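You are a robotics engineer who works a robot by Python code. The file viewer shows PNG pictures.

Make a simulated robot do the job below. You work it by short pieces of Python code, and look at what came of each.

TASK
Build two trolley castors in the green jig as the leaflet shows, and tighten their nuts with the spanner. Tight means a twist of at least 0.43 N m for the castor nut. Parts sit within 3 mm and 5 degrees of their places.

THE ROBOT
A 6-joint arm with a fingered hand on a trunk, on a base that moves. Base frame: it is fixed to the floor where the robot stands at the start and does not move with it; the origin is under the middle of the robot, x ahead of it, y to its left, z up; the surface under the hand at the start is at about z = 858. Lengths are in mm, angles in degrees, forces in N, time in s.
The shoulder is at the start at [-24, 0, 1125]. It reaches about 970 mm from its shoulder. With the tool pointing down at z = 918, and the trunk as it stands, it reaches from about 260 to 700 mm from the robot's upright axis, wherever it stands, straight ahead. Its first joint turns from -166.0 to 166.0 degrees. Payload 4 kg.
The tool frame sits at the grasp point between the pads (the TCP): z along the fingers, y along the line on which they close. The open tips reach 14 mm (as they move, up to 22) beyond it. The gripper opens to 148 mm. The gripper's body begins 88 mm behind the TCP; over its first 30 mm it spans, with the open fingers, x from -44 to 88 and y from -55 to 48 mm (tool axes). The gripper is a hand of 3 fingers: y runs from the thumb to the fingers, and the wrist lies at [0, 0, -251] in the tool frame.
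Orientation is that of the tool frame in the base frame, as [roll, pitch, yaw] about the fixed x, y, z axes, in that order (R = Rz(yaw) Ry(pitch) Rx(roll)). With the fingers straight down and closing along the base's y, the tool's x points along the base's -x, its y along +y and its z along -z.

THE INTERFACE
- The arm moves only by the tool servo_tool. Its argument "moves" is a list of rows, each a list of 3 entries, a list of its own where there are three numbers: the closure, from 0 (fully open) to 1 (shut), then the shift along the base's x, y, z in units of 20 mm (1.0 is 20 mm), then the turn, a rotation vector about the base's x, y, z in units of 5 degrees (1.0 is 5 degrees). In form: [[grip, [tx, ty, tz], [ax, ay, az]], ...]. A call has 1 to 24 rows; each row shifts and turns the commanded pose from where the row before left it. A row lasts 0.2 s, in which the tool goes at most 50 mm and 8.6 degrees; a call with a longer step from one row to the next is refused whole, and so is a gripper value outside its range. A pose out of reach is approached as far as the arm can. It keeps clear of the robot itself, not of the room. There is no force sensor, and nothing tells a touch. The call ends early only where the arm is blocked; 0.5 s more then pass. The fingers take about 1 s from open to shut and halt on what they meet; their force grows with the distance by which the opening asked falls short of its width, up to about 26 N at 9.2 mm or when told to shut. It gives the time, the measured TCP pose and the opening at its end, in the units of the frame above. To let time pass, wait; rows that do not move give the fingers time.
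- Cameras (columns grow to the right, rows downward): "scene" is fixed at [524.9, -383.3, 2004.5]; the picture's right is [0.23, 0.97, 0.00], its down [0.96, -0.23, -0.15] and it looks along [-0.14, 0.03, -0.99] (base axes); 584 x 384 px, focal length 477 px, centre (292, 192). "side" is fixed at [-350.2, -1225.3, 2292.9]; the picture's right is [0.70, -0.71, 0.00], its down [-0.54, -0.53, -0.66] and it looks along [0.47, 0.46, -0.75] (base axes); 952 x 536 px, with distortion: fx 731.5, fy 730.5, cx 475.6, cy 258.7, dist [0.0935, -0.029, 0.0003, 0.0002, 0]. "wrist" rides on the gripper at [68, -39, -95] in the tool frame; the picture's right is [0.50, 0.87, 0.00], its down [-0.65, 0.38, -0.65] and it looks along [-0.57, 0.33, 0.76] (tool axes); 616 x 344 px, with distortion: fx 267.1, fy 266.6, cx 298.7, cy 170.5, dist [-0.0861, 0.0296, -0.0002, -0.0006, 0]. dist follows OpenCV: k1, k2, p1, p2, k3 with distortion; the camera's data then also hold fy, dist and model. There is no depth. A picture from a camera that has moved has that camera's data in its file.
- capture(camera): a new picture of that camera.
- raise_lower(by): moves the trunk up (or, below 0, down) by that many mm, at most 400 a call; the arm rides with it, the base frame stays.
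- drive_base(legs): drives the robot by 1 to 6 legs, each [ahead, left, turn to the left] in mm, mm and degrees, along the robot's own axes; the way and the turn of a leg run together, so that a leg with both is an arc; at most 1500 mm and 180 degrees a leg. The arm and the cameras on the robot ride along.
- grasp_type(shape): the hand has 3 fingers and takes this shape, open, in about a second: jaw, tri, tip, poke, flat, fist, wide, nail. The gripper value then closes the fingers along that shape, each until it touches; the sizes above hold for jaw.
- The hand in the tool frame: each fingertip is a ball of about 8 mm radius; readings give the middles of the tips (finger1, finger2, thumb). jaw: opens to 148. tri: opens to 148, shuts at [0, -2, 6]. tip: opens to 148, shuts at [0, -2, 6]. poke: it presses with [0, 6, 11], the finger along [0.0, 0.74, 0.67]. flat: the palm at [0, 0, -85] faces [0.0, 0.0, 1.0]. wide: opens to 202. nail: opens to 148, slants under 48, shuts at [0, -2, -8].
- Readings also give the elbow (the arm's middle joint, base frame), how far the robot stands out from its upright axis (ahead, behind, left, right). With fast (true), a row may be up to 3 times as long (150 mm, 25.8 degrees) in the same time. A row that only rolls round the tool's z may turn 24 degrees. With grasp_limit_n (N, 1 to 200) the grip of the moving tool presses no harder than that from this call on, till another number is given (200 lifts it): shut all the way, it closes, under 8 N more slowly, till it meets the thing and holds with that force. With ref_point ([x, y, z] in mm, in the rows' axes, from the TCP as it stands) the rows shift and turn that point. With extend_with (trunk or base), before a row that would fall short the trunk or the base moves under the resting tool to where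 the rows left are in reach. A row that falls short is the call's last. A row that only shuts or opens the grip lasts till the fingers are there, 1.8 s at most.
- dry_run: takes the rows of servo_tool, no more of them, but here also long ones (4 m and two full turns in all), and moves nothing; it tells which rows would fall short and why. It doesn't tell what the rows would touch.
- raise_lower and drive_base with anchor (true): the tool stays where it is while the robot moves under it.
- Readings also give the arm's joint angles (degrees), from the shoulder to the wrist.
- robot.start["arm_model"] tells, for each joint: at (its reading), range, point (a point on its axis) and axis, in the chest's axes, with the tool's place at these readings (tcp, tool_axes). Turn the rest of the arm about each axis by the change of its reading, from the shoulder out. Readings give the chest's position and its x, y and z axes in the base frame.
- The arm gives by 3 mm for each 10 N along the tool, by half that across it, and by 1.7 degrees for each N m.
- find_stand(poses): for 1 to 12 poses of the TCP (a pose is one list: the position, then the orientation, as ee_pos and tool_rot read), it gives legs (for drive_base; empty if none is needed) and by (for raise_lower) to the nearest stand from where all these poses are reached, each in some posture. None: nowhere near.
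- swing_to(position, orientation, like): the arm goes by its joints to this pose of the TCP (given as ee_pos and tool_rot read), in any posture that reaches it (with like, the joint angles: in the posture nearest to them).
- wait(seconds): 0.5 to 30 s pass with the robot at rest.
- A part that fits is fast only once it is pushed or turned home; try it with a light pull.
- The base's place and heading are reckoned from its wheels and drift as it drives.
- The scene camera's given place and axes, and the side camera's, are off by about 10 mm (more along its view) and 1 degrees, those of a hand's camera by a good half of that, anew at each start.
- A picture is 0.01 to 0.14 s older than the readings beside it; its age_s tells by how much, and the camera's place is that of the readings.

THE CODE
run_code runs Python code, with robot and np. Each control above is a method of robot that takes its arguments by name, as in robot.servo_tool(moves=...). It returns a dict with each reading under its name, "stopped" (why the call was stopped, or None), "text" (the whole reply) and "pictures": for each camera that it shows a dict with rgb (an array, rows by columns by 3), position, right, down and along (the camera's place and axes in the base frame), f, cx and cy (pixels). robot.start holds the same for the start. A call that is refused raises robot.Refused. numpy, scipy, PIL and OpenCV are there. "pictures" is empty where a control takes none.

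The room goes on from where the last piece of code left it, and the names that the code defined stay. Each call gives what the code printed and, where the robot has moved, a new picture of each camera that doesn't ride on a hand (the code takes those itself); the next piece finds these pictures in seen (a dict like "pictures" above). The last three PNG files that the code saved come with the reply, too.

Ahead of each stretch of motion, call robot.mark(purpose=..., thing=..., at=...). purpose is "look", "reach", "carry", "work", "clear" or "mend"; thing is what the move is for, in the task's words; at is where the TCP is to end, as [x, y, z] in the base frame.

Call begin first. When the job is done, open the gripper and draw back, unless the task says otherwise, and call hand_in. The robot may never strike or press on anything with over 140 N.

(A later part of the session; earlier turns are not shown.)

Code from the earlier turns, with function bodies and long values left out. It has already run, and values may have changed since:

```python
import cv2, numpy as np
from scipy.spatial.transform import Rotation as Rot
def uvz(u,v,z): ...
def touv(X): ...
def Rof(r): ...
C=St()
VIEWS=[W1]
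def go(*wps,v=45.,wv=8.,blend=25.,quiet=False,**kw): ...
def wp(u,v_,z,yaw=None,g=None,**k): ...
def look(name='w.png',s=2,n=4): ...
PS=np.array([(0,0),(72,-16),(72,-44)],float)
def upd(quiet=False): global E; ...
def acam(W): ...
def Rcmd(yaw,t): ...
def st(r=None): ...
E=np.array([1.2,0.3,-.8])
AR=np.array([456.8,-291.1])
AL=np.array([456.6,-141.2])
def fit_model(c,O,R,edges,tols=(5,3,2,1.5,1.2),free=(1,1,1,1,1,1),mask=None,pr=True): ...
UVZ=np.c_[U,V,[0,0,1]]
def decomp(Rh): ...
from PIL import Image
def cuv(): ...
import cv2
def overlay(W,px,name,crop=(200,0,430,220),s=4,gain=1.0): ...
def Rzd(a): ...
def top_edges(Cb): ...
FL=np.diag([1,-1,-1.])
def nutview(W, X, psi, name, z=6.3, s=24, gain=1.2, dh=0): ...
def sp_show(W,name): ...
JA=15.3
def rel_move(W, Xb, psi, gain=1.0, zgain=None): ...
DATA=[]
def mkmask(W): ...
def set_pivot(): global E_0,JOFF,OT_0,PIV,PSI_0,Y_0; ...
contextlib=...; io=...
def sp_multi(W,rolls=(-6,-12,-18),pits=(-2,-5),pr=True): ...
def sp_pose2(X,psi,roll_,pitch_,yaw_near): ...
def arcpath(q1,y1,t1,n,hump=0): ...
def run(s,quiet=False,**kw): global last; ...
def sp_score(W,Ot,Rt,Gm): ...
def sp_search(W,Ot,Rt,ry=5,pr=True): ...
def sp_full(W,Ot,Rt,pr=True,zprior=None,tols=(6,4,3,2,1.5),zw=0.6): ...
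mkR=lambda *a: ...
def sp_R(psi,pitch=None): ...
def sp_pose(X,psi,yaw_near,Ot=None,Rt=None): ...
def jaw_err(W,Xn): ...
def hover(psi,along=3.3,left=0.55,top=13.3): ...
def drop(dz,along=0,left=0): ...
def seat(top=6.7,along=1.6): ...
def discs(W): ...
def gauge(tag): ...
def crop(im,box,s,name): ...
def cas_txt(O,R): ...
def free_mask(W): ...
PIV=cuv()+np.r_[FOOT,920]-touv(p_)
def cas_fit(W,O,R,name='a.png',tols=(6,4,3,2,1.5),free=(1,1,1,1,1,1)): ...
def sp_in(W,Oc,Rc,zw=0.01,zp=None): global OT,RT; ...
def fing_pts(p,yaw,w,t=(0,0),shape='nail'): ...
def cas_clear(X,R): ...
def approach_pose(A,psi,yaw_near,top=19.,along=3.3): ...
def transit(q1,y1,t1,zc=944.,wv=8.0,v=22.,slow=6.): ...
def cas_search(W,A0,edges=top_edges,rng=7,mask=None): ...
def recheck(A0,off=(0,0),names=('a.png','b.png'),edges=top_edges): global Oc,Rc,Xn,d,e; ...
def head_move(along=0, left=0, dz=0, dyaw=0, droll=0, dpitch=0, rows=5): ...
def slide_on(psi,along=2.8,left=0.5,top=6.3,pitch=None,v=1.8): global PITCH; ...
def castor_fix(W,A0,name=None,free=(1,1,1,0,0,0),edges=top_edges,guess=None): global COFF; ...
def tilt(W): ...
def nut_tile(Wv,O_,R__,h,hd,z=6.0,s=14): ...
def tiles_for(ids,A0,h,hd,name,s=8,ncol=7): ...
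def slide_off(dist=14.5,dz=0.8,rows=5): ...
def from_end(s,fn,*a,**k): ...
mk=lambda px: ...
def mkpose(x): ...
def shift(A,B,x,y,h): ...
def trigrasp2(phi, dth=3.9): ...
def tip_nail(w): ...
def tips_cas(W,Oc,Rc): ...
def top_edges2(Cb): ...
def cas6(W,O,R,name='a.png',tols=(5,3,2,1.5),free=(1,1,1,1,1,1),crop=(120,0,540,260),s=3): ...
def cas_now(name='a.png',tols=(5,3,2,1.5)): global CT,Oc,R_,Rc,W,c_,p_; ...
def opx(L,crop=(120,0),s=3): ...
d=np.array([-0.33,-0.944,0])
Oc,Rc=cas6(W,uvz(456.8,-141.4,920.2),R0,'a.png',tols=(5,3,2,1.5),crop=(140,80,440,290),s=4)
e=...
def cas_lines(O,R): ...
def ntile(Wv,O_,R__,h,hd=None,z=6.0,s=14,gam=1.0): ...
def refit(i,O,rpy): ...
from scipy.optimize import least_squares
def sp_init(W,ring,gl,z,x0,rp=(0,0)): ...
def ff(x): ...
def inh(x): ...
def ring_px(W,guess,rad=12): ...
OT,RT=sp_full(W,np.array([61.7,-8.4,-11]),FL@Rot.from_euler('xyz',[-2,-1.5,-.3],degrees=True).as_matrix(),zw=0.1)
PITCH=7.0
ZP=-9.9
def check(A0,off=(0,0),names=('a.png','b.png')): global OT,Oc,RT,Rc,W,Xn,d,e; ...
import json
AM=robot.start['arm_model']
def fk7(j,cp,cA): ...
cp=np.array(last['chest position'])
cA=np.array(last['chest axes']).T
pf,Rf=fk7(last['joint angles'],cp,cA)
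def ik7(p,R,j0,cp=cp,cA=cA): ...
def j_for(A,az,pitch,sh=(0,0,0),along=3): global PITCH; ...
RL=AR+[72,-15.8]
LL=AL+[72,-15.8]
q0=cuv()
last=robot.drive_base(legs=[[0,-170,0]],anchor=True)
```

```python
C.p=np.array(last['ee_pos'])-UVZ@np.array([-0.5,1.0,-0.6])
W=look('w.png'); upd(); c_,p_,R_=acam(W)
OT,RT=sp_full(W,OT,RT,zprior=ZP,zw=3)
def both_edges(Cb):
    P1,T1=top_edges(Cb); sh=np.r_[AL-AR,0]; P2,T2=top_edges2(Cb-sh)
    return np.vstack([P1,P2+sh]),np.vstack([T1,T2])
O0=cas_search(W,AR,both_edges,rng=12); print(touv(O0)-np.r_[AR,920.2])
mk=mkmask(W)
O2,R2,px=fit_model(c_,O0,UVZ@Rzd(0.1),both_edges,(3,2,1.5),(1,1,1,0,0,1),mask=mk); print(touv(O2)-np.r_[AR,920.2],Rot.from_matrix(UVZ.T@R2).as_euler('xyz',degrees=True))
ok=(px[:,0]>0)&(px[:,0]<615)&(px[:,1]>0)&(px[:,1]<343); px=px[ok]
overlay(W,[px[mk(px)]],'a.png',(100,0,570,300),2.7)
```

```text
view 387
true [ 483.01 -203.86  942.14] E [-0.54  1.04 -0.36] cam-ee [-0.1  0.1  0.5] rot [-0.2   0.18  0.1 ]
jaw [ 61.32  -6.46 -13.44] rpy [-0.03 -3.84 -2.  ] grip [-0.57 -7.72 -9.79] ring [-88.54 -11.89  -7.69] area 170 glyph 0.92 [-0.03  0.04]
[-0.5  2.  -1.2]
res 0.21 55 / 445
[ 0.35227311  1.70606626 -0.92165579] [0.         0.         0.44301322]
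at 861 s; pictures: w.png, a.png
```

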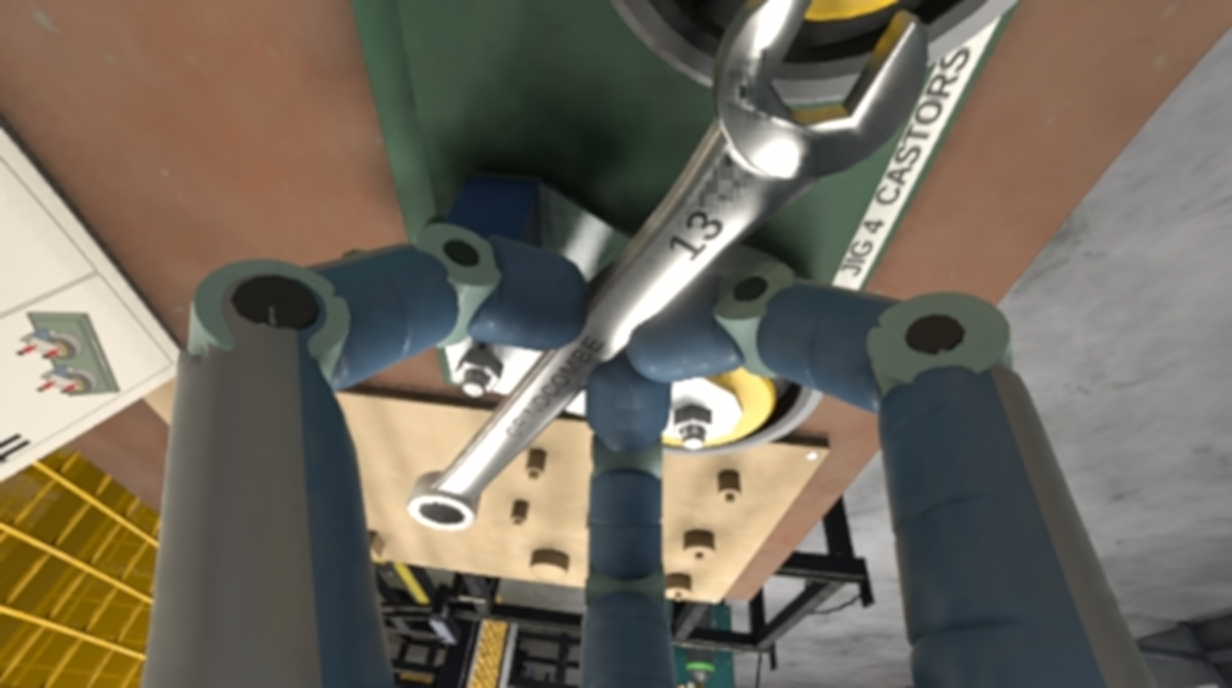

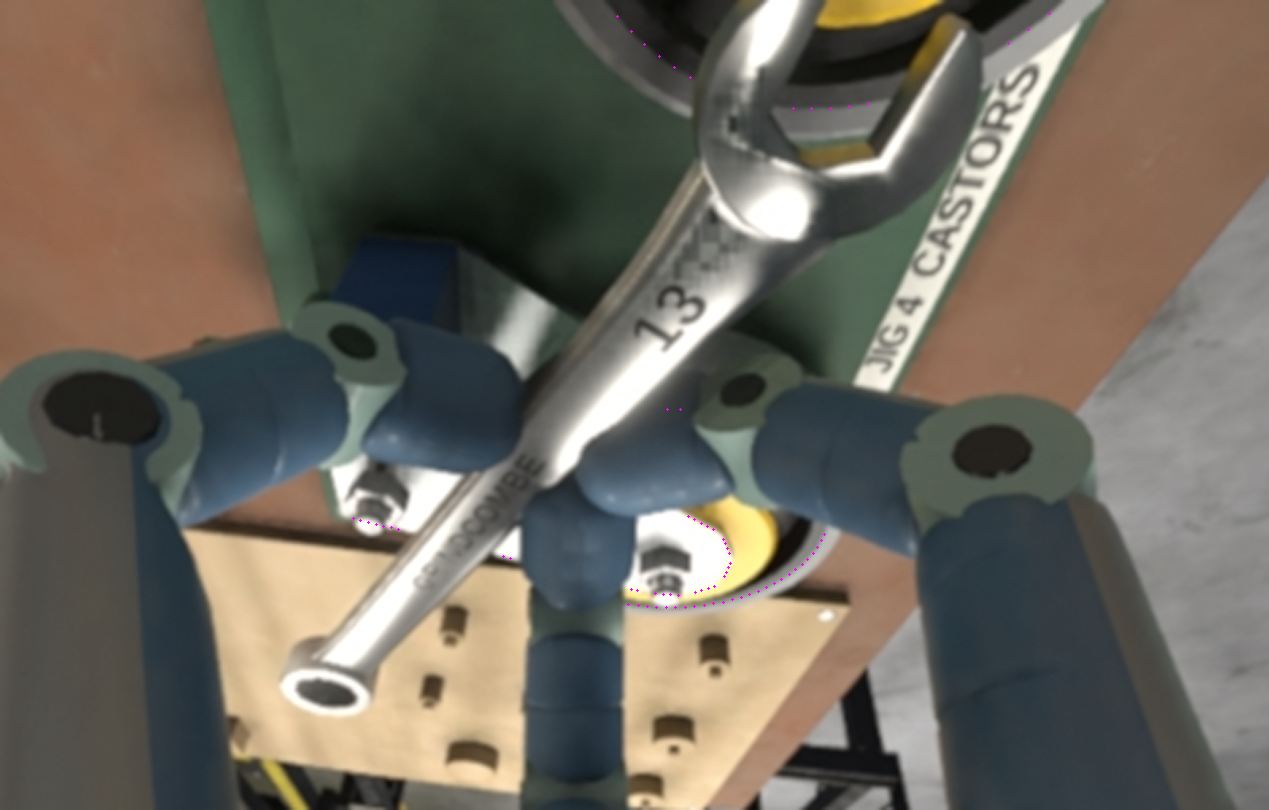

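```python
PITCH=6.5; COFF=np.array([0.3,1.5,-0.5])
Xn=uvz(*(np.r_[AR,920.2]+[0.3,1.3,-0.3]))
Xb=Xn+UVZ@Rzd(242.8+JA)@np.array([-17.3,-0.5,8.0])
q,y,t=rel_move(W,Xb,242.8); print(q-cuv(),y,t)
robot.mark(purpose="carry",thing="spanner",at=list(uvz(*q)))
go(wp(q[0],q[1],q[2]+7,y,1.0,v=6,t=t,b=3),wp(*q,y,1.0,v=3.5,t=t),wv=3)
def check(A0,off=(0,0),names=('a.png','b.png')):
    global W,OT,RT,Oc,Rc,Xn,d,e
    W=look(None); upd()
    OT,RT=sp_full(W,OT,RT,zprior=ZP,zw=3)
    Oc,Rc=castor_fix(W,A0,names[0],edges=both_edges if A0 is AR else top_edges); Xn=Oc+Rc@np.array([off[0],off[1],0.]); d,e=jaw_err(W,Xn)
    if names[1]: nutview(W,Xn,e[2],names[1],gain=1.1)
check(AR,names=('a.png',None))
```

```text
[ -2.07737021  -9.3548108  -16.50312533] 232.8939034942527 [ 9.95330113 -3.31430558]
t862.4 uvz [ 481.1 -214.2  926.7] err [-0.4  0.   0.7] yaw 232.9 rerr [-0.14  0.2   0.04] w 8.8 J6 -150.4 tips [[5.3, 4.7, -8.4], [-6.8, 4.1, -7.4], [0.1, -18.4, -8.2]]
view 388
true [ 480.7  -213.72  926.63] E [-0.77  0.54  0.63] cam-ee [-0.8  1.  -0.1] rot [-0.19  0.16  0.11]
jaw [ 61.22  -5.99 -13.71] rpy [ 0.26 -4.08 -2.44] grip [-0.64 -7.72 -9.79] ring [-88.57 -12.55  -7.32] area 172 glyph 0.89 [-0.03  0.03]
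res 0.31 80 / 433 castor off [ 0.2   1.55 -0.48]
nut from jaw centre: along 16.69, left 1.05; jaw top over plate 9.44; roll 0.1 pitch 6.2 psi 242.36
at 862 s; pictures: scene, side, a.png
```

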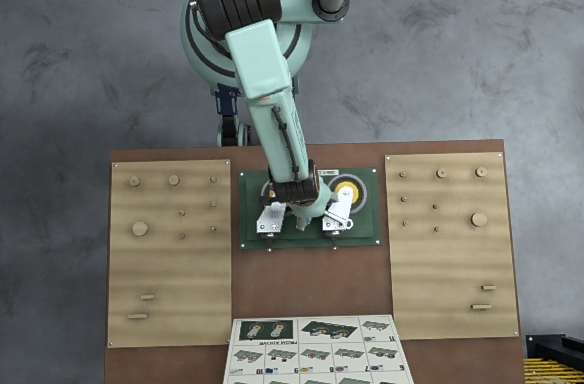

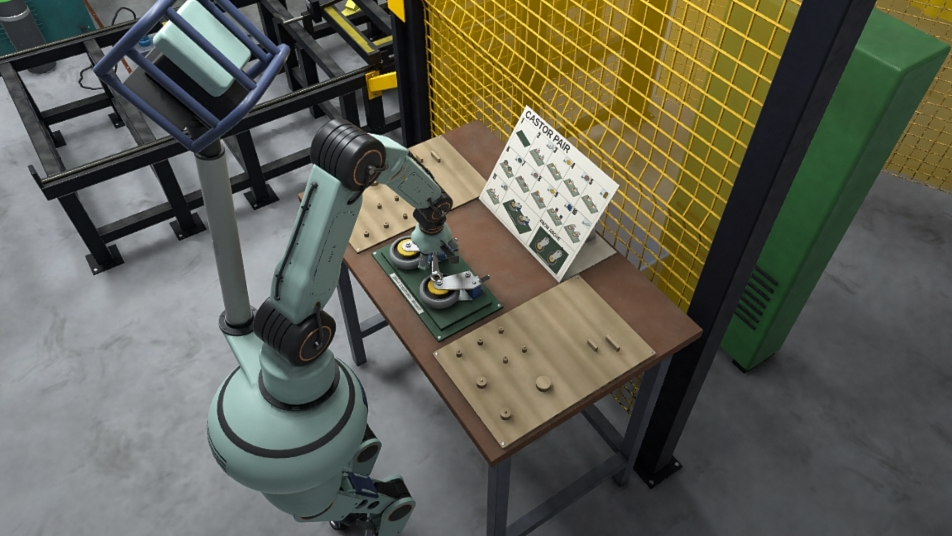

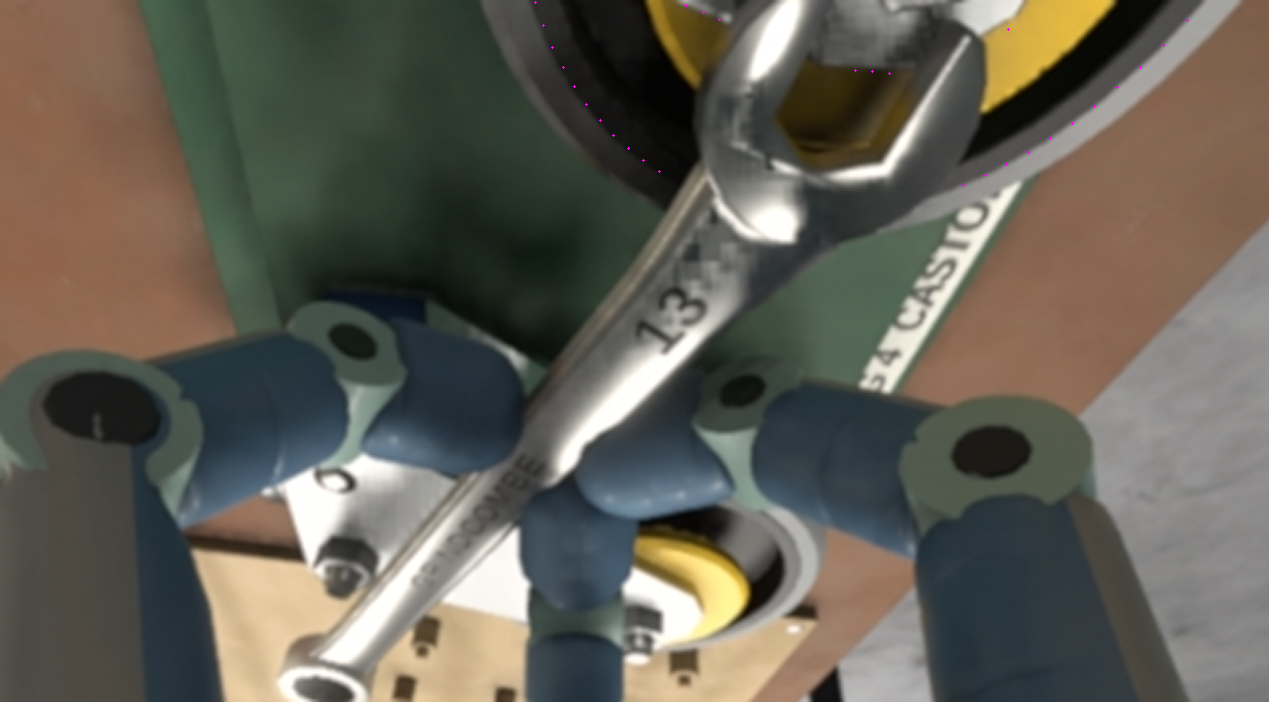

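```python
robot.mark(purpose="work",thing="right castor's axle nut",at=list(C.p+UVZ@(Rzd(258)@[14,0,-3])))
slide_on(242.8,left=0.7,top=6.2)
check(AR)
```

```text
first [-0.57 -1.34 -3.26] 0.44 [0.05 0.22]
t864.7 uvz [ 476.1 -226.1  922.5] err [-2.2  1.7 -0.2] yaw 233.3 rerr [-0.17  0.06  0.09] w 8.8 J6 -154.0 tips [[4.1, 5.0, -8.4], [-6.8, 4.1, -7.4], [0.2, -19.9, -7.3]]
view 389
true [ 477.66 -226.29  922.62] E [-0.67  1.44 -0.11] cam-ee [ 3.1 -0.4  0.2] rot [-0.16  0.06  0.1 ]
jaw [ 61.11  -6.13 -14.73] rpy [-0.04 -4.97 -2.37] grip [-0.69 -7.79 -9.87] ring [-88.57 -12.53  -6.04] area 169 glyph 0.90 [-0.   -0.01]
res 0.29 131 / 426 castor off [ 0.1   1.38 -0.39]
nut from jaw centre: along 3.77, left 0.58; jaw top over plate 6.33; roll -0.4 pitch 5.5 psi 242.87
at 865 s; pictures: scene, side, a.png, b.png
```

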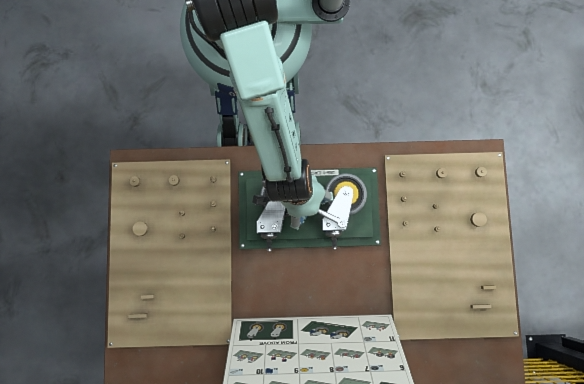

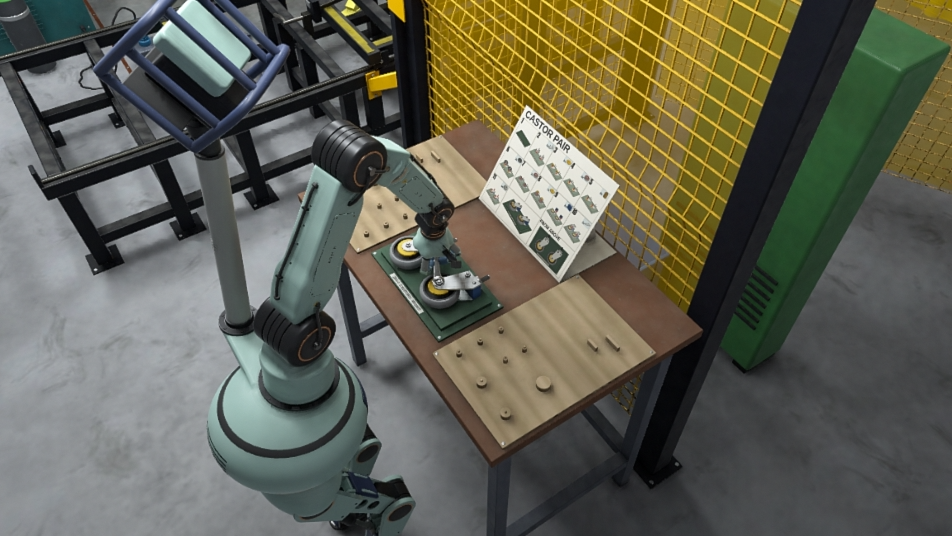

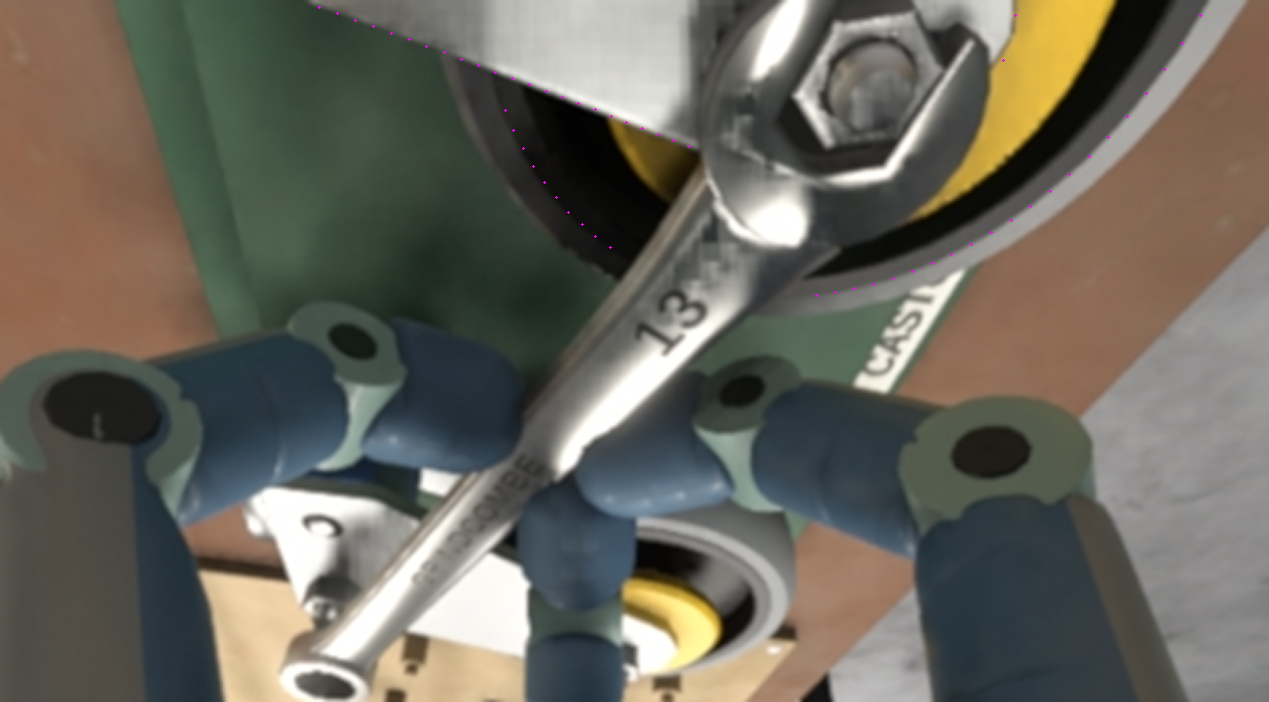

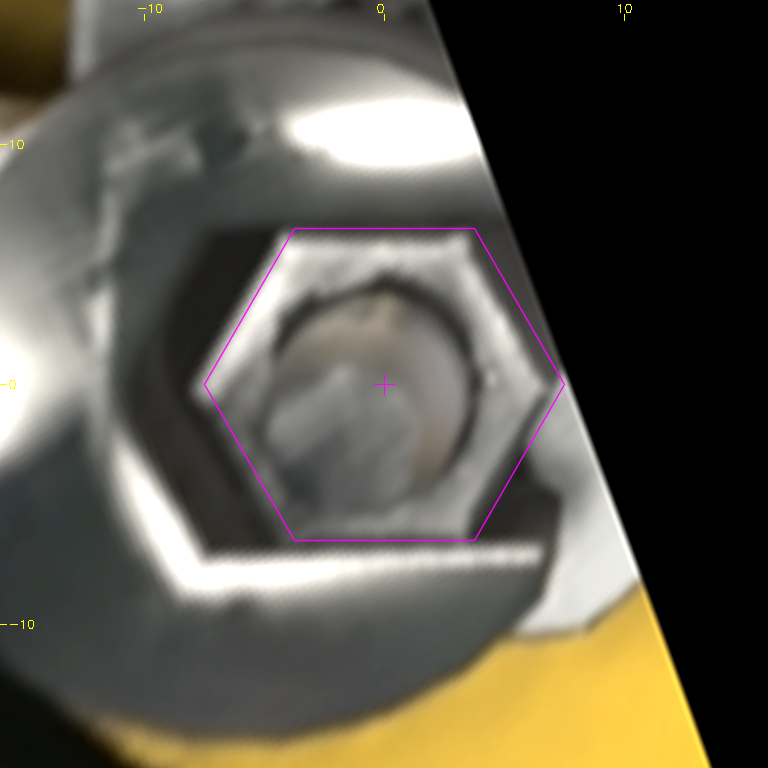

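```python
st()
def quiet_check(A0,off):
    buf=io.StringIO()
    with contextlib.redirect_stdout(buf): check(A0,off,names=(None,None))
    return buf.getvalue()
def state(tag=''):
    c_,p_,R_=acam(W)
    r=cuv()-PIV; L=np.hypot(*r[:2]); tan=np.array([r[1],-r[0],0])/L
    Ev=touv(p_-Xn)-r; ee=Rot.from_matrix(FL@RT).as_euler('xyz',degrees=True); g1=OT+RT@[-62,-0.9,0.5]
    cmd=Y_0-C.yaw; span=(PSI_0-e[2]+180)%360-180
    row=dict(tag=tag,az=(e[2]+360)%360-180,cmd=cmd,slip=cmd-span,give=-(E-E_0)@tan,lag=-Ev@tan,along=d[0],left=d[1],top=-d[2],roll=e[0],pitch=e[1],hp=ee[1],tw=ee[2],gx=g1[0],gy=g1[1],gz=g1[2],view=len(VIEWS)-1)
    DATA.append(row); print(' '.join('%s %.1f'%(k,v) if not isinstance(v,str) else v for k,v in row.items()),'off',COFF.round(1),'J6',last['joint angles'][6]); return row
def swing2(deg,dz=0,dr=0,dp=0,step=3.3):
    # clockwise by deg about PIV; dp pitches the hand head-down about the grip
    global PIV
    n=int(np.ceil(abs(deg)/step)); q0=cuv(); y0=C.yaw; Rh=Rcmd(C.yaw,C.t).as_matrix(); s=[]
    r=q0-PIV; rad=np.r_[r[:2]/np.linalg.norm(r[:2]),0]; g=OT+RT@[-62,-0.9,-1.9]; ax=UVZ@Rzd(e[2])[:,1]
    for k in range(1,n+1):
        f=k/n; a=-deg*f; Rn=Rot.from_rotvec(ax*dp*f,degrees=True).as_matrix()@Rh
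        q=PIV+Rzd(a)@(r+rad*dr*f+touv(Rh@g-Rn@g))+[0,0,dz*f]; y,t=decomp(Rzd(a)@Rn); y=y0+a+(y-y0-a+180)%360-180
        s.append(np.r_[uvz(*q),y,1.0,t])
    run(np.array(s),quiet=True); PIV=PIV+[0,0,dz]
def stroke(A0,off,az_end,step=6.5,lim=2.2,top=6.1,along=3.0,pmin=5.0):
    row=DATA[-1]
    while row['az']-az_end>1.2:
        n=np.ceil((row['az']-az_end)/step-0.05); a=(row['az']-az_end)/n
        dh=np.clip(top-row['top'],-1.0,0.6)*0.8; dp=np.clip(pmin-row['pitch'],0,0.8)
        dr=-np.clip((row['along']-along)*0.6,-0.6,0.8)
        swing2(a,dz=dh+dp*1.08,dr=dr,dp=dp)
        quiet_check(A0,off); row=state()
        if row['slip']>lim or abs(row['left']-0.5)>1.6 or row['top']>8.3 or abs(row['roll'])>10 or row['along']>5.5: print('halt'); break
    recheck(A0,off,edges=both_edges if A0 is AR else top_edges)
DATA=[]; set_pivot(); state('Ra')
robot.mark(purpose="work",thing="right castor's axle nut",at=list(uvz(*(PIV+Rzd(-41)@(cuv()-PIV)))))
stroke(AR,(0,0),22.0)
```

```text
t864.7 uvz [ 476.1 -226.1  922.5] err [-2.2  1.7 -0.2] yaw 233.3 rerr [-0.17  0.06  0.09] w 8.8 J6 -154.0 tips [[4.1, 5.0, -8.4], [-6.8, 4.1, -7.4], [0.2, -19.9, -7.3]]
Ra az 62.9 cmd 0.0 slip 0.0 give 0.0 lag 0.0 along 3.8 left 0.6 top 6.3 roll -0.4 pitch 5.5 hp -5.0 tw -2.4 gx -0.7 gy -7.8 gz -9.9 view 389.0 off [ 0.1  1.4 -0.4] J6 -154.0
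 az 56.8 cmd 5.8 slip -0.3 give -1.1 lag -0.2 along 3.5 left 0.7 top 6.0 roll -0.2 pitch 5.9 hp -4.5 tw -2.5 gx -0.8 gy -7.8 gz -9.8 view 390.0 off [0.7 0.5 1. ] J6 -147.5
 az 51.5 cmd 11.6 slip 0.3 give -0.8 lag 0.7 along 3.5 left 1.0 top 6.0 roll 0.9 pitch 5.6 hp -4.5 tw -2.2 gx -0.7 gy -7.8 gz -9.8 view 391.0 off [ 1.  -0.1  0.2] J6 -141.2
 az 45.3 cmd 17.5 slip -0.1 give -0.5 lag 0.3 along 3.4 left 1.0 top 5.8 roll 0.2 pitch 5.4 hp -4.9 tw -2.4 gx -0.8 gy -7.8 gz -9.8 view 392.0 off [0.4 0.5 0.2] J6 -134.4
 az 41.1 cmd 23.3 slip 1.6 give 0.7 lag 1.6 along 4.0 left 0.6 top 6.1 roll 0.2 pitch 6.6 hp -3.6 tw -1.0 gx -0.8 gy -7.6 gz -9.7 view 393.0 off [ 0.4  0.3 -0.8] J6 -127.4
 az 35.0 cmd 29.7 slip 1.8 give 1.1 lag 1.8 along 4.0 left 1.0 top 5.9 roll 0.8 pitch 5.7 hp -4.3 tw -0.7 gx -1.0 gy -6.9 gz -9.7 view 394.0 off [0.3 0.7 0.1] J6 -119.3
 az 29.3 cmd 36.2 slip 2.6 give -0.0 lag 1.0 along -1.1 left -1.3 top 11.3 roll 0.2 pitch 0.1 hp -9.8 tw 0.4 gx 0.9 gy -8.7 gz -9.7 view 395.0 off [ 0.5  0.4 -0.5] J6 -110.1
halt
res 0.36 113 / 441 castor off [ 0.53  0.37 -0.49]
nut from jaw centre: along -1.08, left -1.28; jaw top over plate 11.29; roll 0.2 pitch 0.1 psi 209.25
at 870 s; pictures: scene, side, a.png, b.png
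```

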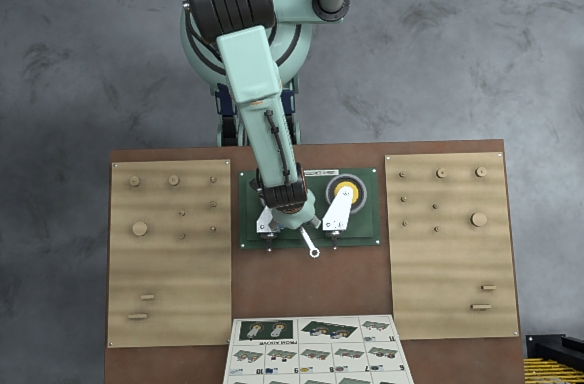

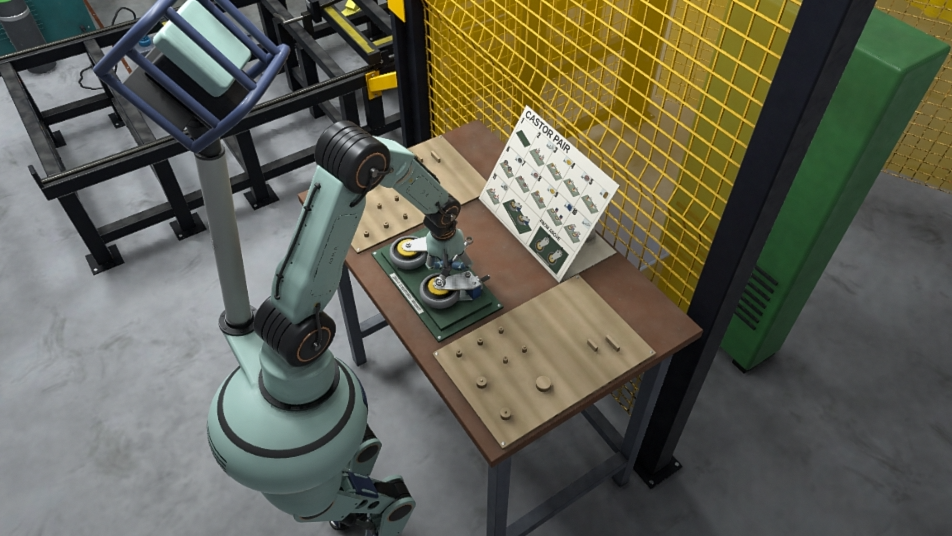

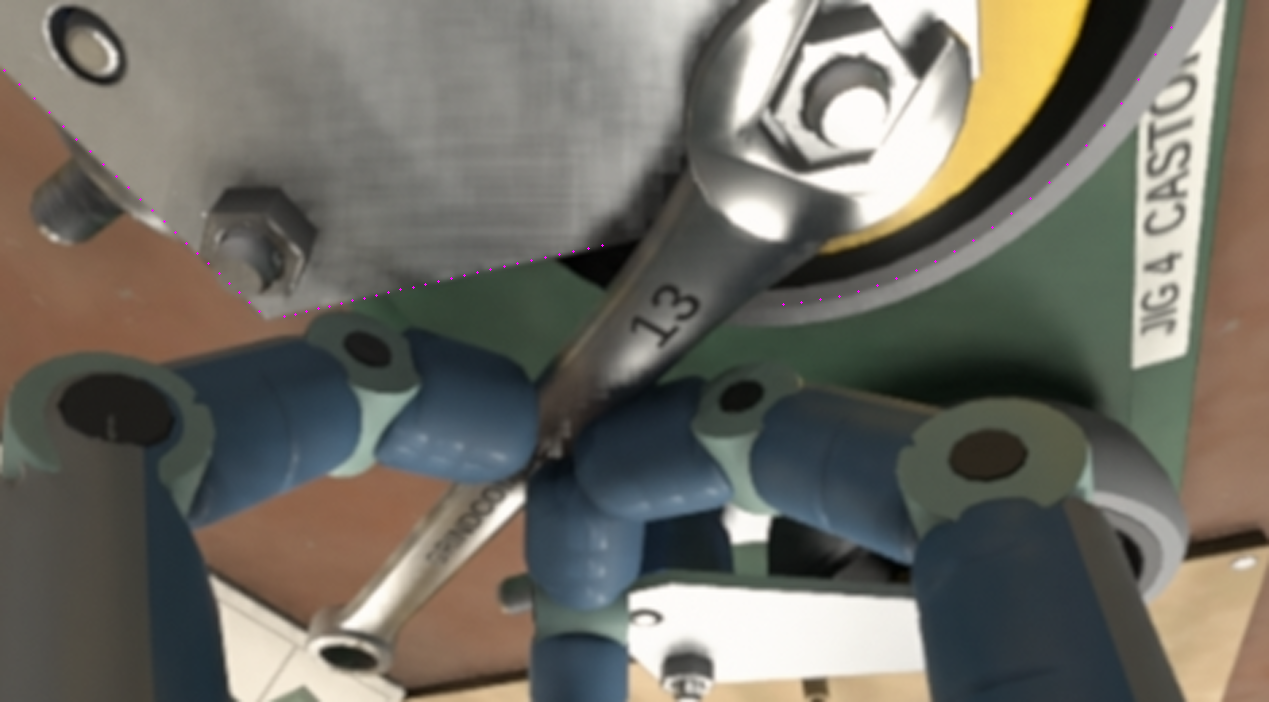

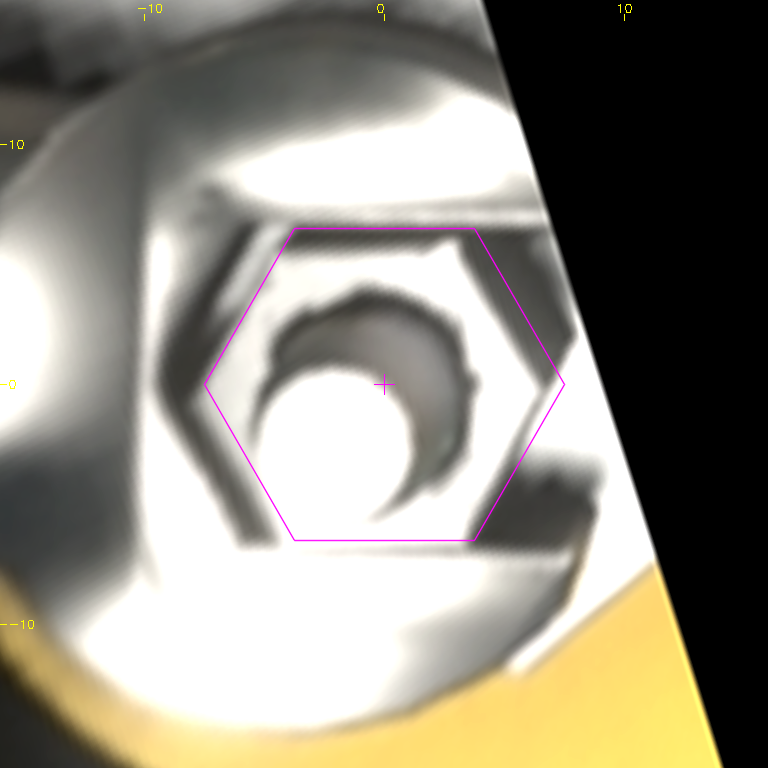

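```python
st()
o,r_=OT+[0,0,5],RT
for k in range(2): o,r_=sp_full(W,o,r_,zprior=-4,zw=0.05)
OT,RT=o,r_; d,e=jaw_err(W,Xn); sp_show(W,'b.png')
ims=[]
for i in range(390,396):
    Wv=VIEWS[i]; print(i,Wv['r']['width'],Wv['r']['fingertips'],touv(Wv['r']['ee_pos']).round(1),touv(Wv['cmd'][0]).round(1))
    im=Wv['rgb'][0:290,200:480].copy(); cv2.putText(im,str(i),(5,20),0,.6,(255,255,0)); ims.append(cv2.resize(im,None,fx=1.7,fy=1.7,interpolation=cv2.INTER_CUBIC))
Image.fromarray(np.vstack([np.hstack(ims[k:k+3]) for k in (0,3)])).save('a.png')
```

```text
t869.7 uvz [ 508.9 -253.1  923.1] err [-0.8  0.7 -0.1] yaw 197.1 rerr [-0.29  0.27 -0.12] w 7.7 J6 -110.1 tips [[4.1, 5.2, -8.1], [-4.8, 4.2, -8.2], [-0.4, -16.8, -8.5]]
jaw [ 61.5   -8.17 -14.2 ] rpy [-1.59 -4.17 -0.78] grip [ -0.38  -8.13 -10.22] ring [-88.4  -10.54  -7.58] area 174351406 glyph 0.83 [ 0.   -0.01]
jaw [ 59.84  -6.45 -12.32] rpy [ 1.02 -7.66 -0.72] grip [-1.68 -6.31 -4.54] ring [-89.38  -8.44   3.4 ] area 150 glyph 0.91 [-0.02  0.02]
nut from jaw centre: along 3.22, left 1.40; jaw top over plate 4.41; roll 0.2 pitch 2.2 psi 208.12
390 8.8 [[4.1, 5.0, -8.4], [-6.8, 4.1, -7.4], [0.2, -19.9, -7.3]] [ 484.3 -231.3  924.5] [ 484.5 -230.6  922.5]
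391 8.8 [[4.1, 5.0, -8.4], [-6.8, 4.1, -7.4], [0.2, -19.9, -7.3]] [ 489.2 -233.5  923.8] [ 490.3 -233.9  922.6]
392 8.8 [[4.1, 5.0, -8.4], [-6.8, 4.1, -7.4], [0.2, -19.9, -7.3]] [ 494.8 -237.6  923.5] [ 495.8 -237.8  922.8]
393 8.8 [[4.9, 5.2, -8.8], [-6.8, 4.1, -7.4], [-1.0, -18.5, -7.7]] [ 500.5 -239.8  922.8] [ 500.9 -242.2  923. ]
394 8.7 [[4.1, 5.2, -8.1], [-7.2, 5.0, -7.5], [-0.2, -19.5, -8.7]] [ 505.4 -244.1  923.7] [ 505.6 -247.7  923. ]
395 7.7 [[4.1, 5.2, -8.1], [-4.8, 4.2, -8.2], [-0.4, -16.8, -8.5]] [ 508.9 -253.1  923.1] [ 509.7 -253.7  923.2]
at 870 s; pictures: b.png, a.png
```

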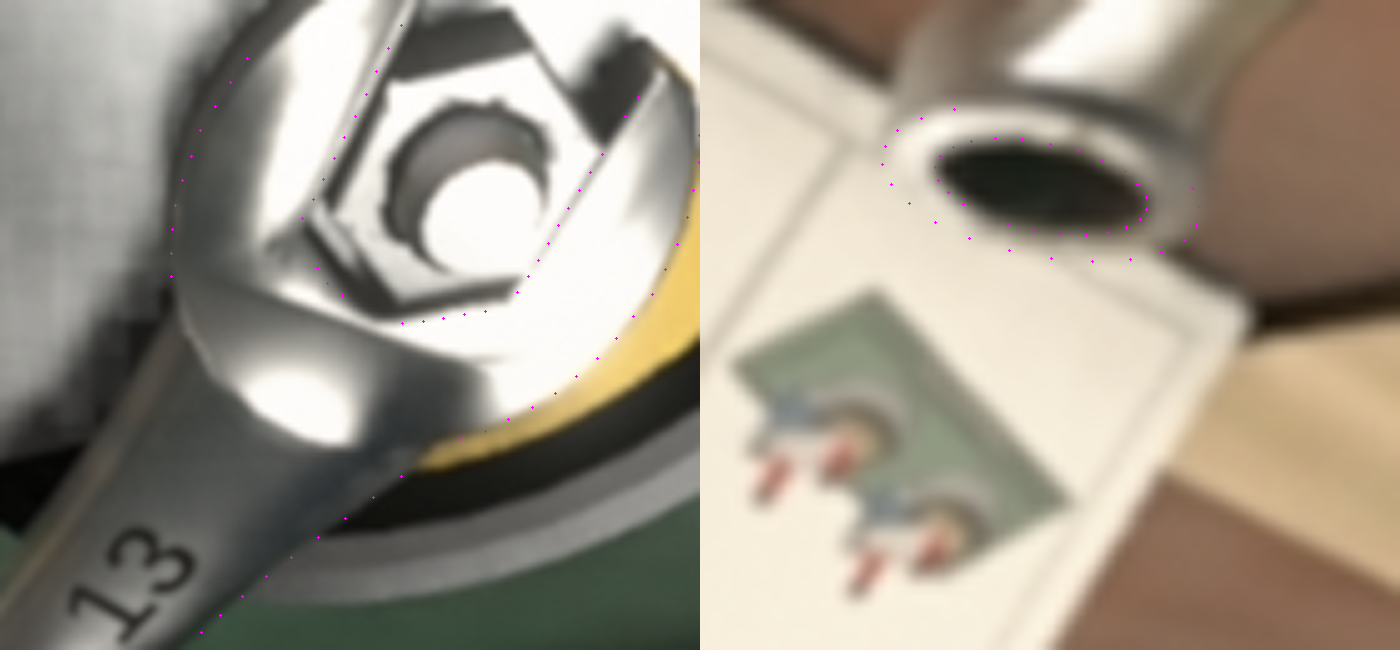

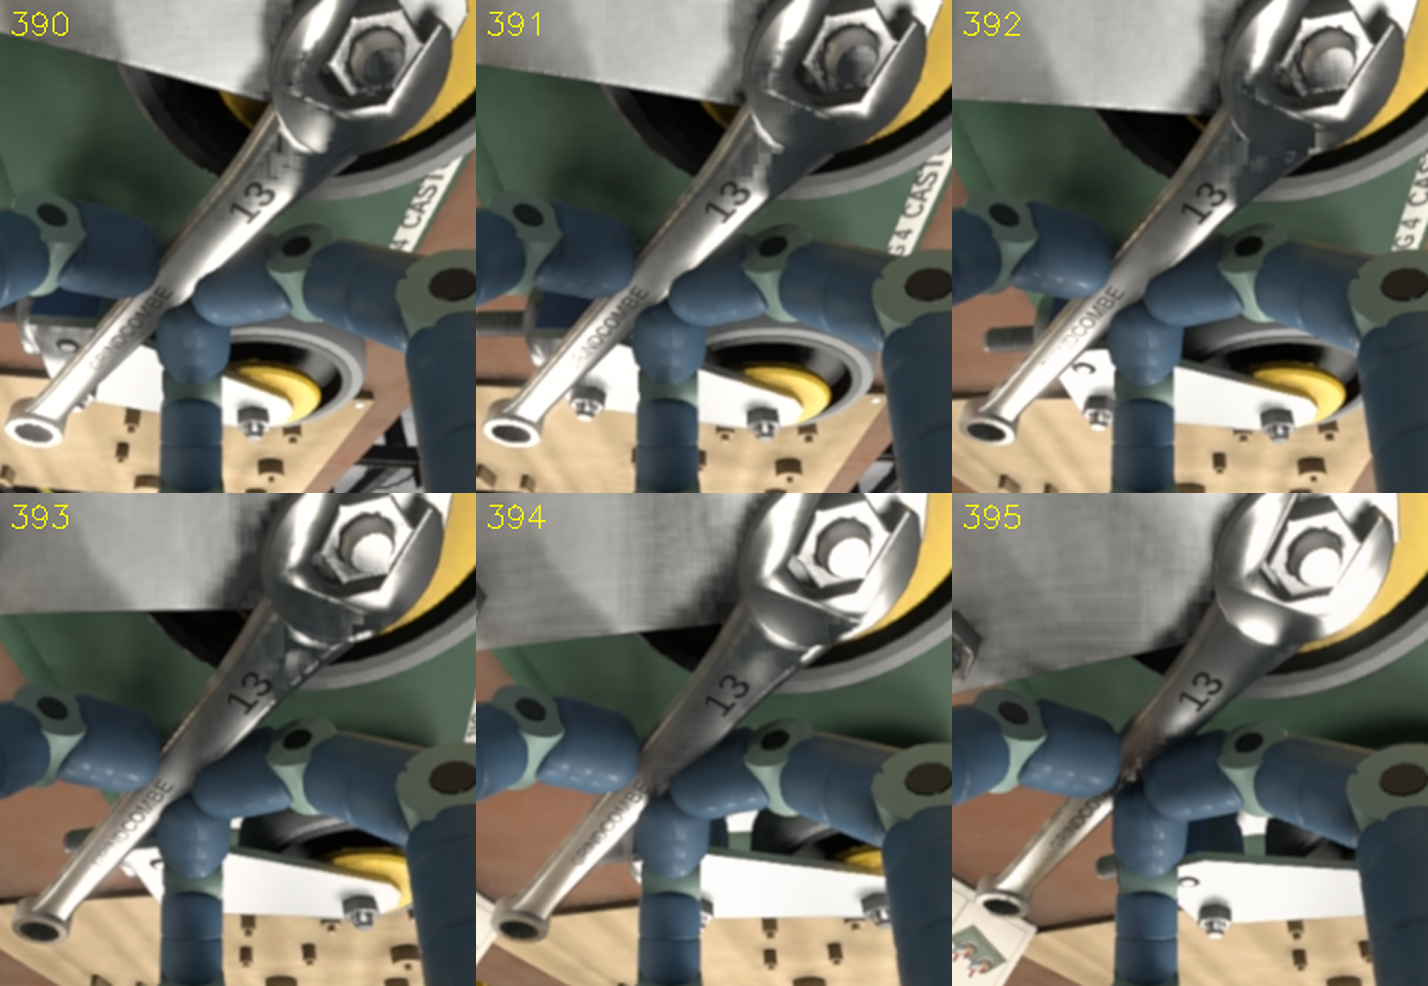

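```python
ZP=-4.5
def check(A0,off=(0,0),names=('a.png','b.png')):
    global W,OT,RT,Oc,Rc,Xn,d,e,ZP
    W=look(None); upd()
    OT,RT=sp_full(W,OT,RT,zprior=ZP,zw=0.3); OT,RT=sp_full(W,OT,RT,zprior=ZP,zw=0.3,tols=(3,2,1.5)); ZP=0.5*ZP+0.5*(OT+RT@[-62,-.9,.5])[2]
    Oc,Rc=castor_fix(W,A0,names[0],edges=both_edges if A0 is AR else top_edges); Xn=Oc+Rc@np.array([off[0],off[1],0.]); d,e=jaw_err(W,Xn)
    if names[1]: nutview(W,Xn,e[2],names[1],gain=1.0)
row=state('now')
robot.mark(purpose="work",thing="right castor's axle nut",at=list(uvz(*(PIV+Rzd(-8)@(cuv()-PIV)))))
for k in range(2):
    swing2(3.8,step=1.9); quiet_check(AR,(0,0)); row=state(); st()
    if row['lag']>2.6 or abs(row['roll'])>12: break
recheck(AR,edges=both_edges)
```

```text
now az 28.1 cmd 36.2 slip 1.5 give -0.0 lag 1.0 along 3.2 left 1.4 top 4.4 roll 0.2 pitch 2.2 hp -7.7 tw -0.7 gx -1.7 gy -6.3 gz -4.5 view 395.0 off [ 0.5  0.4 -0.5] J6 -110.1
 az 27.1 cmd 40.0 slip 4.3 give 1.3 lag 2.7 along 3.3 left 0.7 top 4.9 roll -0.6 pitch 1.3 hp -9.0 tw 1.8 gx -1.3 gy -5.5 gz -4.2 view 396.0 off [0.8 0.1 0.9] J6 -105.3
t870.5 uvz [ 511.3 -255.   923.8] err [-0.7  2.3  0.6] yaw 193.3 rerr [-0.41  0.12  0.25] w 6.6 J6 -105.3 tips [[3.9, 6.9, -8.1], [-5.0, 4.5, -7.0], [-0.4, -16.8, -8.5]]
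res 0.35 112 / 442 castor off [0.78 0.09 0.9 ]
nut from jaw centre: along 3.27, left 0.71; jaw top over plate 4.92; roll -0.6 pitch 1.3 psi 207.13
at 871 s; pictures: scene, side, a.png, b.png
```

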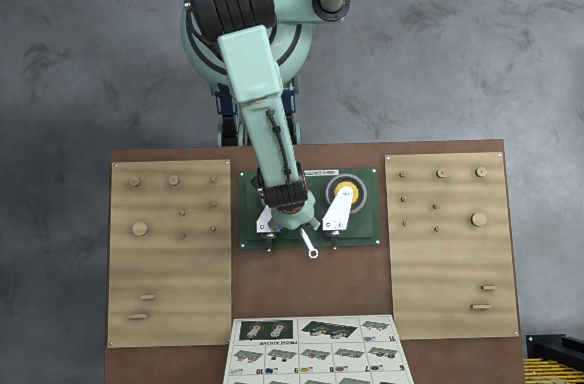

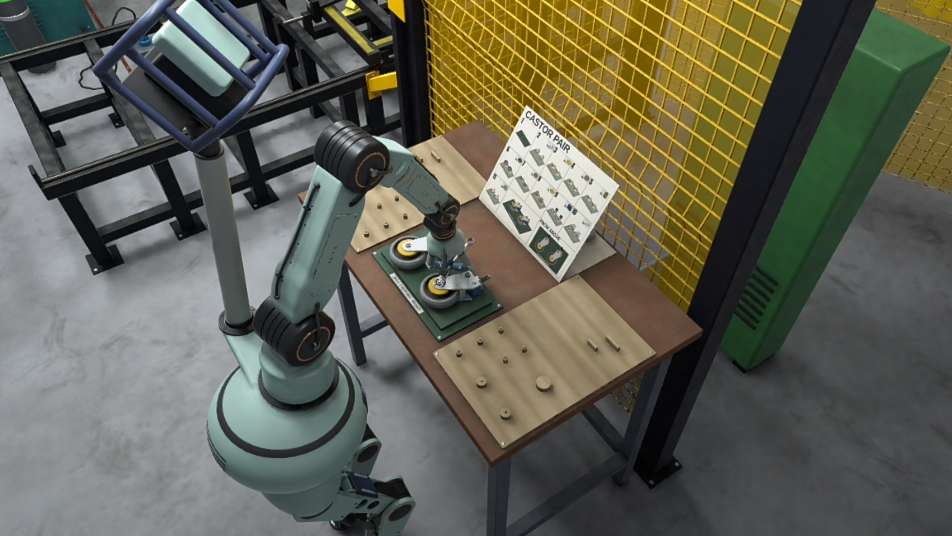

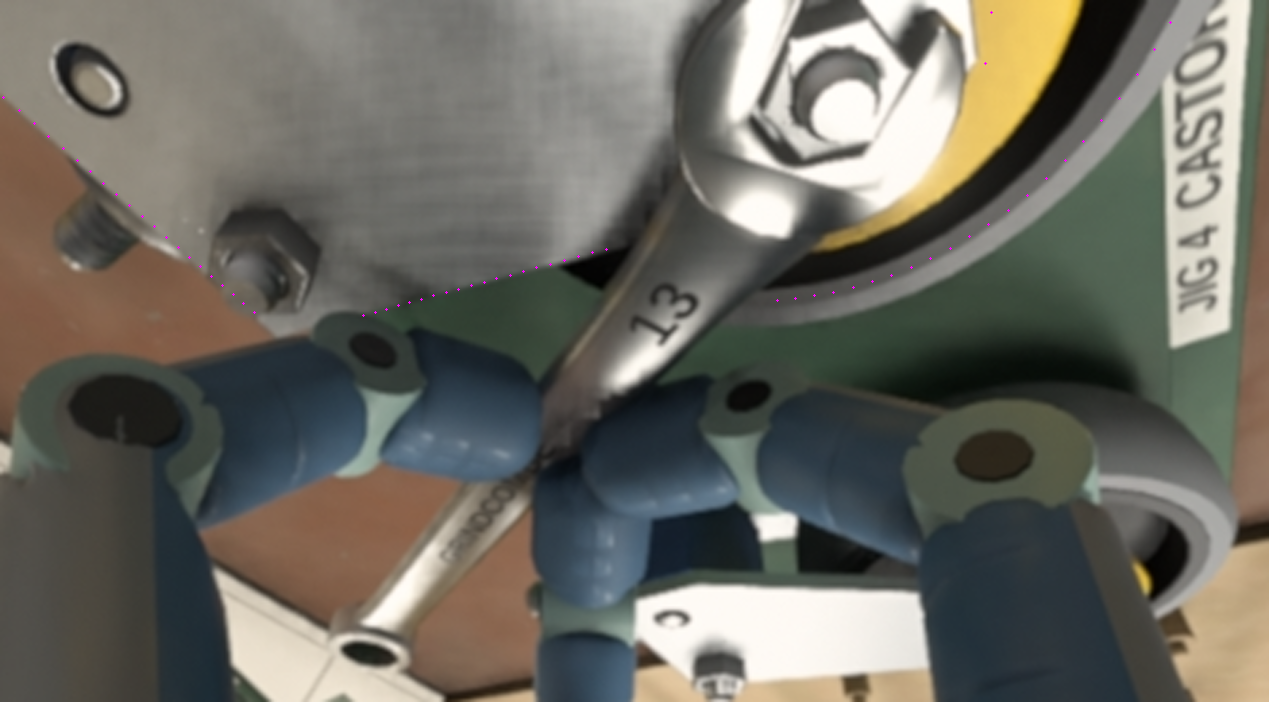

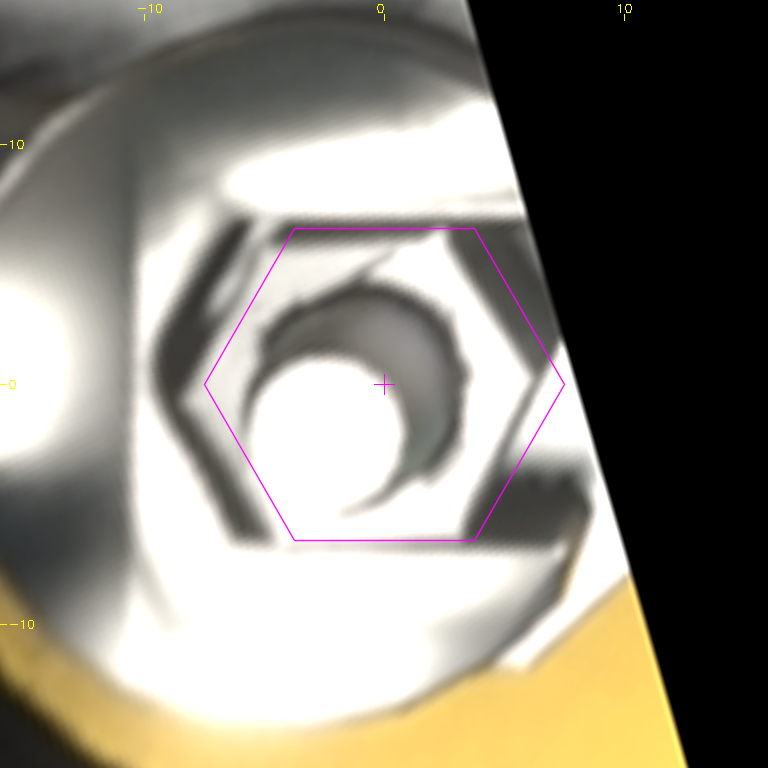

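```python
st()
ims=[]
for i in (389,392,393,394,395,396):
    Wv=VIEWS[i]; c_,p_,R_=acam(Wv); buf=io.StringIO()
    with contextlib.redirect_stdout(buf):
        O2,R2,px=fit_model(c_,uvz(*(np.r_[AR,920.2]+[.5,.4,0])),UVZ@Rzd(0.3),top_edges2,(3,2,1.5),(1,1,1,1,1,1),mask=mkmask(Wv))
    print(i,(touv(O2)-np.r_[AR,920.2]).round(1),Rot.from_matrix(UVZ.T@R2).as_euler('xyz',degrees=True).round(1),buf.getvalue().strip(),discs(Wv).round(2))
    if i>=392: ims.append([ntile(Wv,O2,R2,PS[0],s=10,gam=1.4),ntile(Wv,O2,R2,PS[1],s=10,gam=0.9)])
Image.fromarray(np.vstack([np.hstack([m[k] for m in ims]) for k in (0,1)])).save('b.png')
c_,p_,R_=acam(W)
```

```text
t870.5 uvz [ 511.3 -255.   923.8] err [-0.7  2.3  0.6] yaw 193.3 rerr [-0.41  0.12  0.25] w 6.6 J6 -105.3 tips [[3.9, 6.9, -8.1], [-5.0, 4.5, -7.0], [-0.4, -16.8, -8.5]]
389 [0.8 1.2 0.1] [ 0.   0.4 -0. ] res 0.14 53 / 225 [372.74 145.33 231.18 126.57 466.58 167.14 139.34 151.33]
392 [1.4 0.5 0.3] [0.1 1.  0.3] res 0.09 67 / 231 [372.58 145.28 231.16 126.54 466.35 167.12 139.66 151.42]
393 [ 2.4  0.2 -0.2] [0.2 1.4 0.1] res 0.1 64 / 232 [373.15 145.19 231.32 126.66 466.59 167.2  139.8  151.47]
394 [2.3 1.4 0.1] [ 0.3  1.3 -0.1] res 0.09 70 / 233 [373.26 145.47 232.14 127.11 466.25 168.04 140.54 151.38]
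395 [ 1.5  0.7 -0.3] [ 0.   0.7 -0. ] res 0.18 88 / 236 [373.66 146.44 235.33 128.7  465.41 168.49 143.85 151.55]
396 [2.4 0.1 1.3] [ 1.   0.6 -0. ] res 0.18 83 / 236 [375.55 146.58 236.63 128.65 467.65 168.79 146.34 151.54]
at 871 s; pictures: b.png
```

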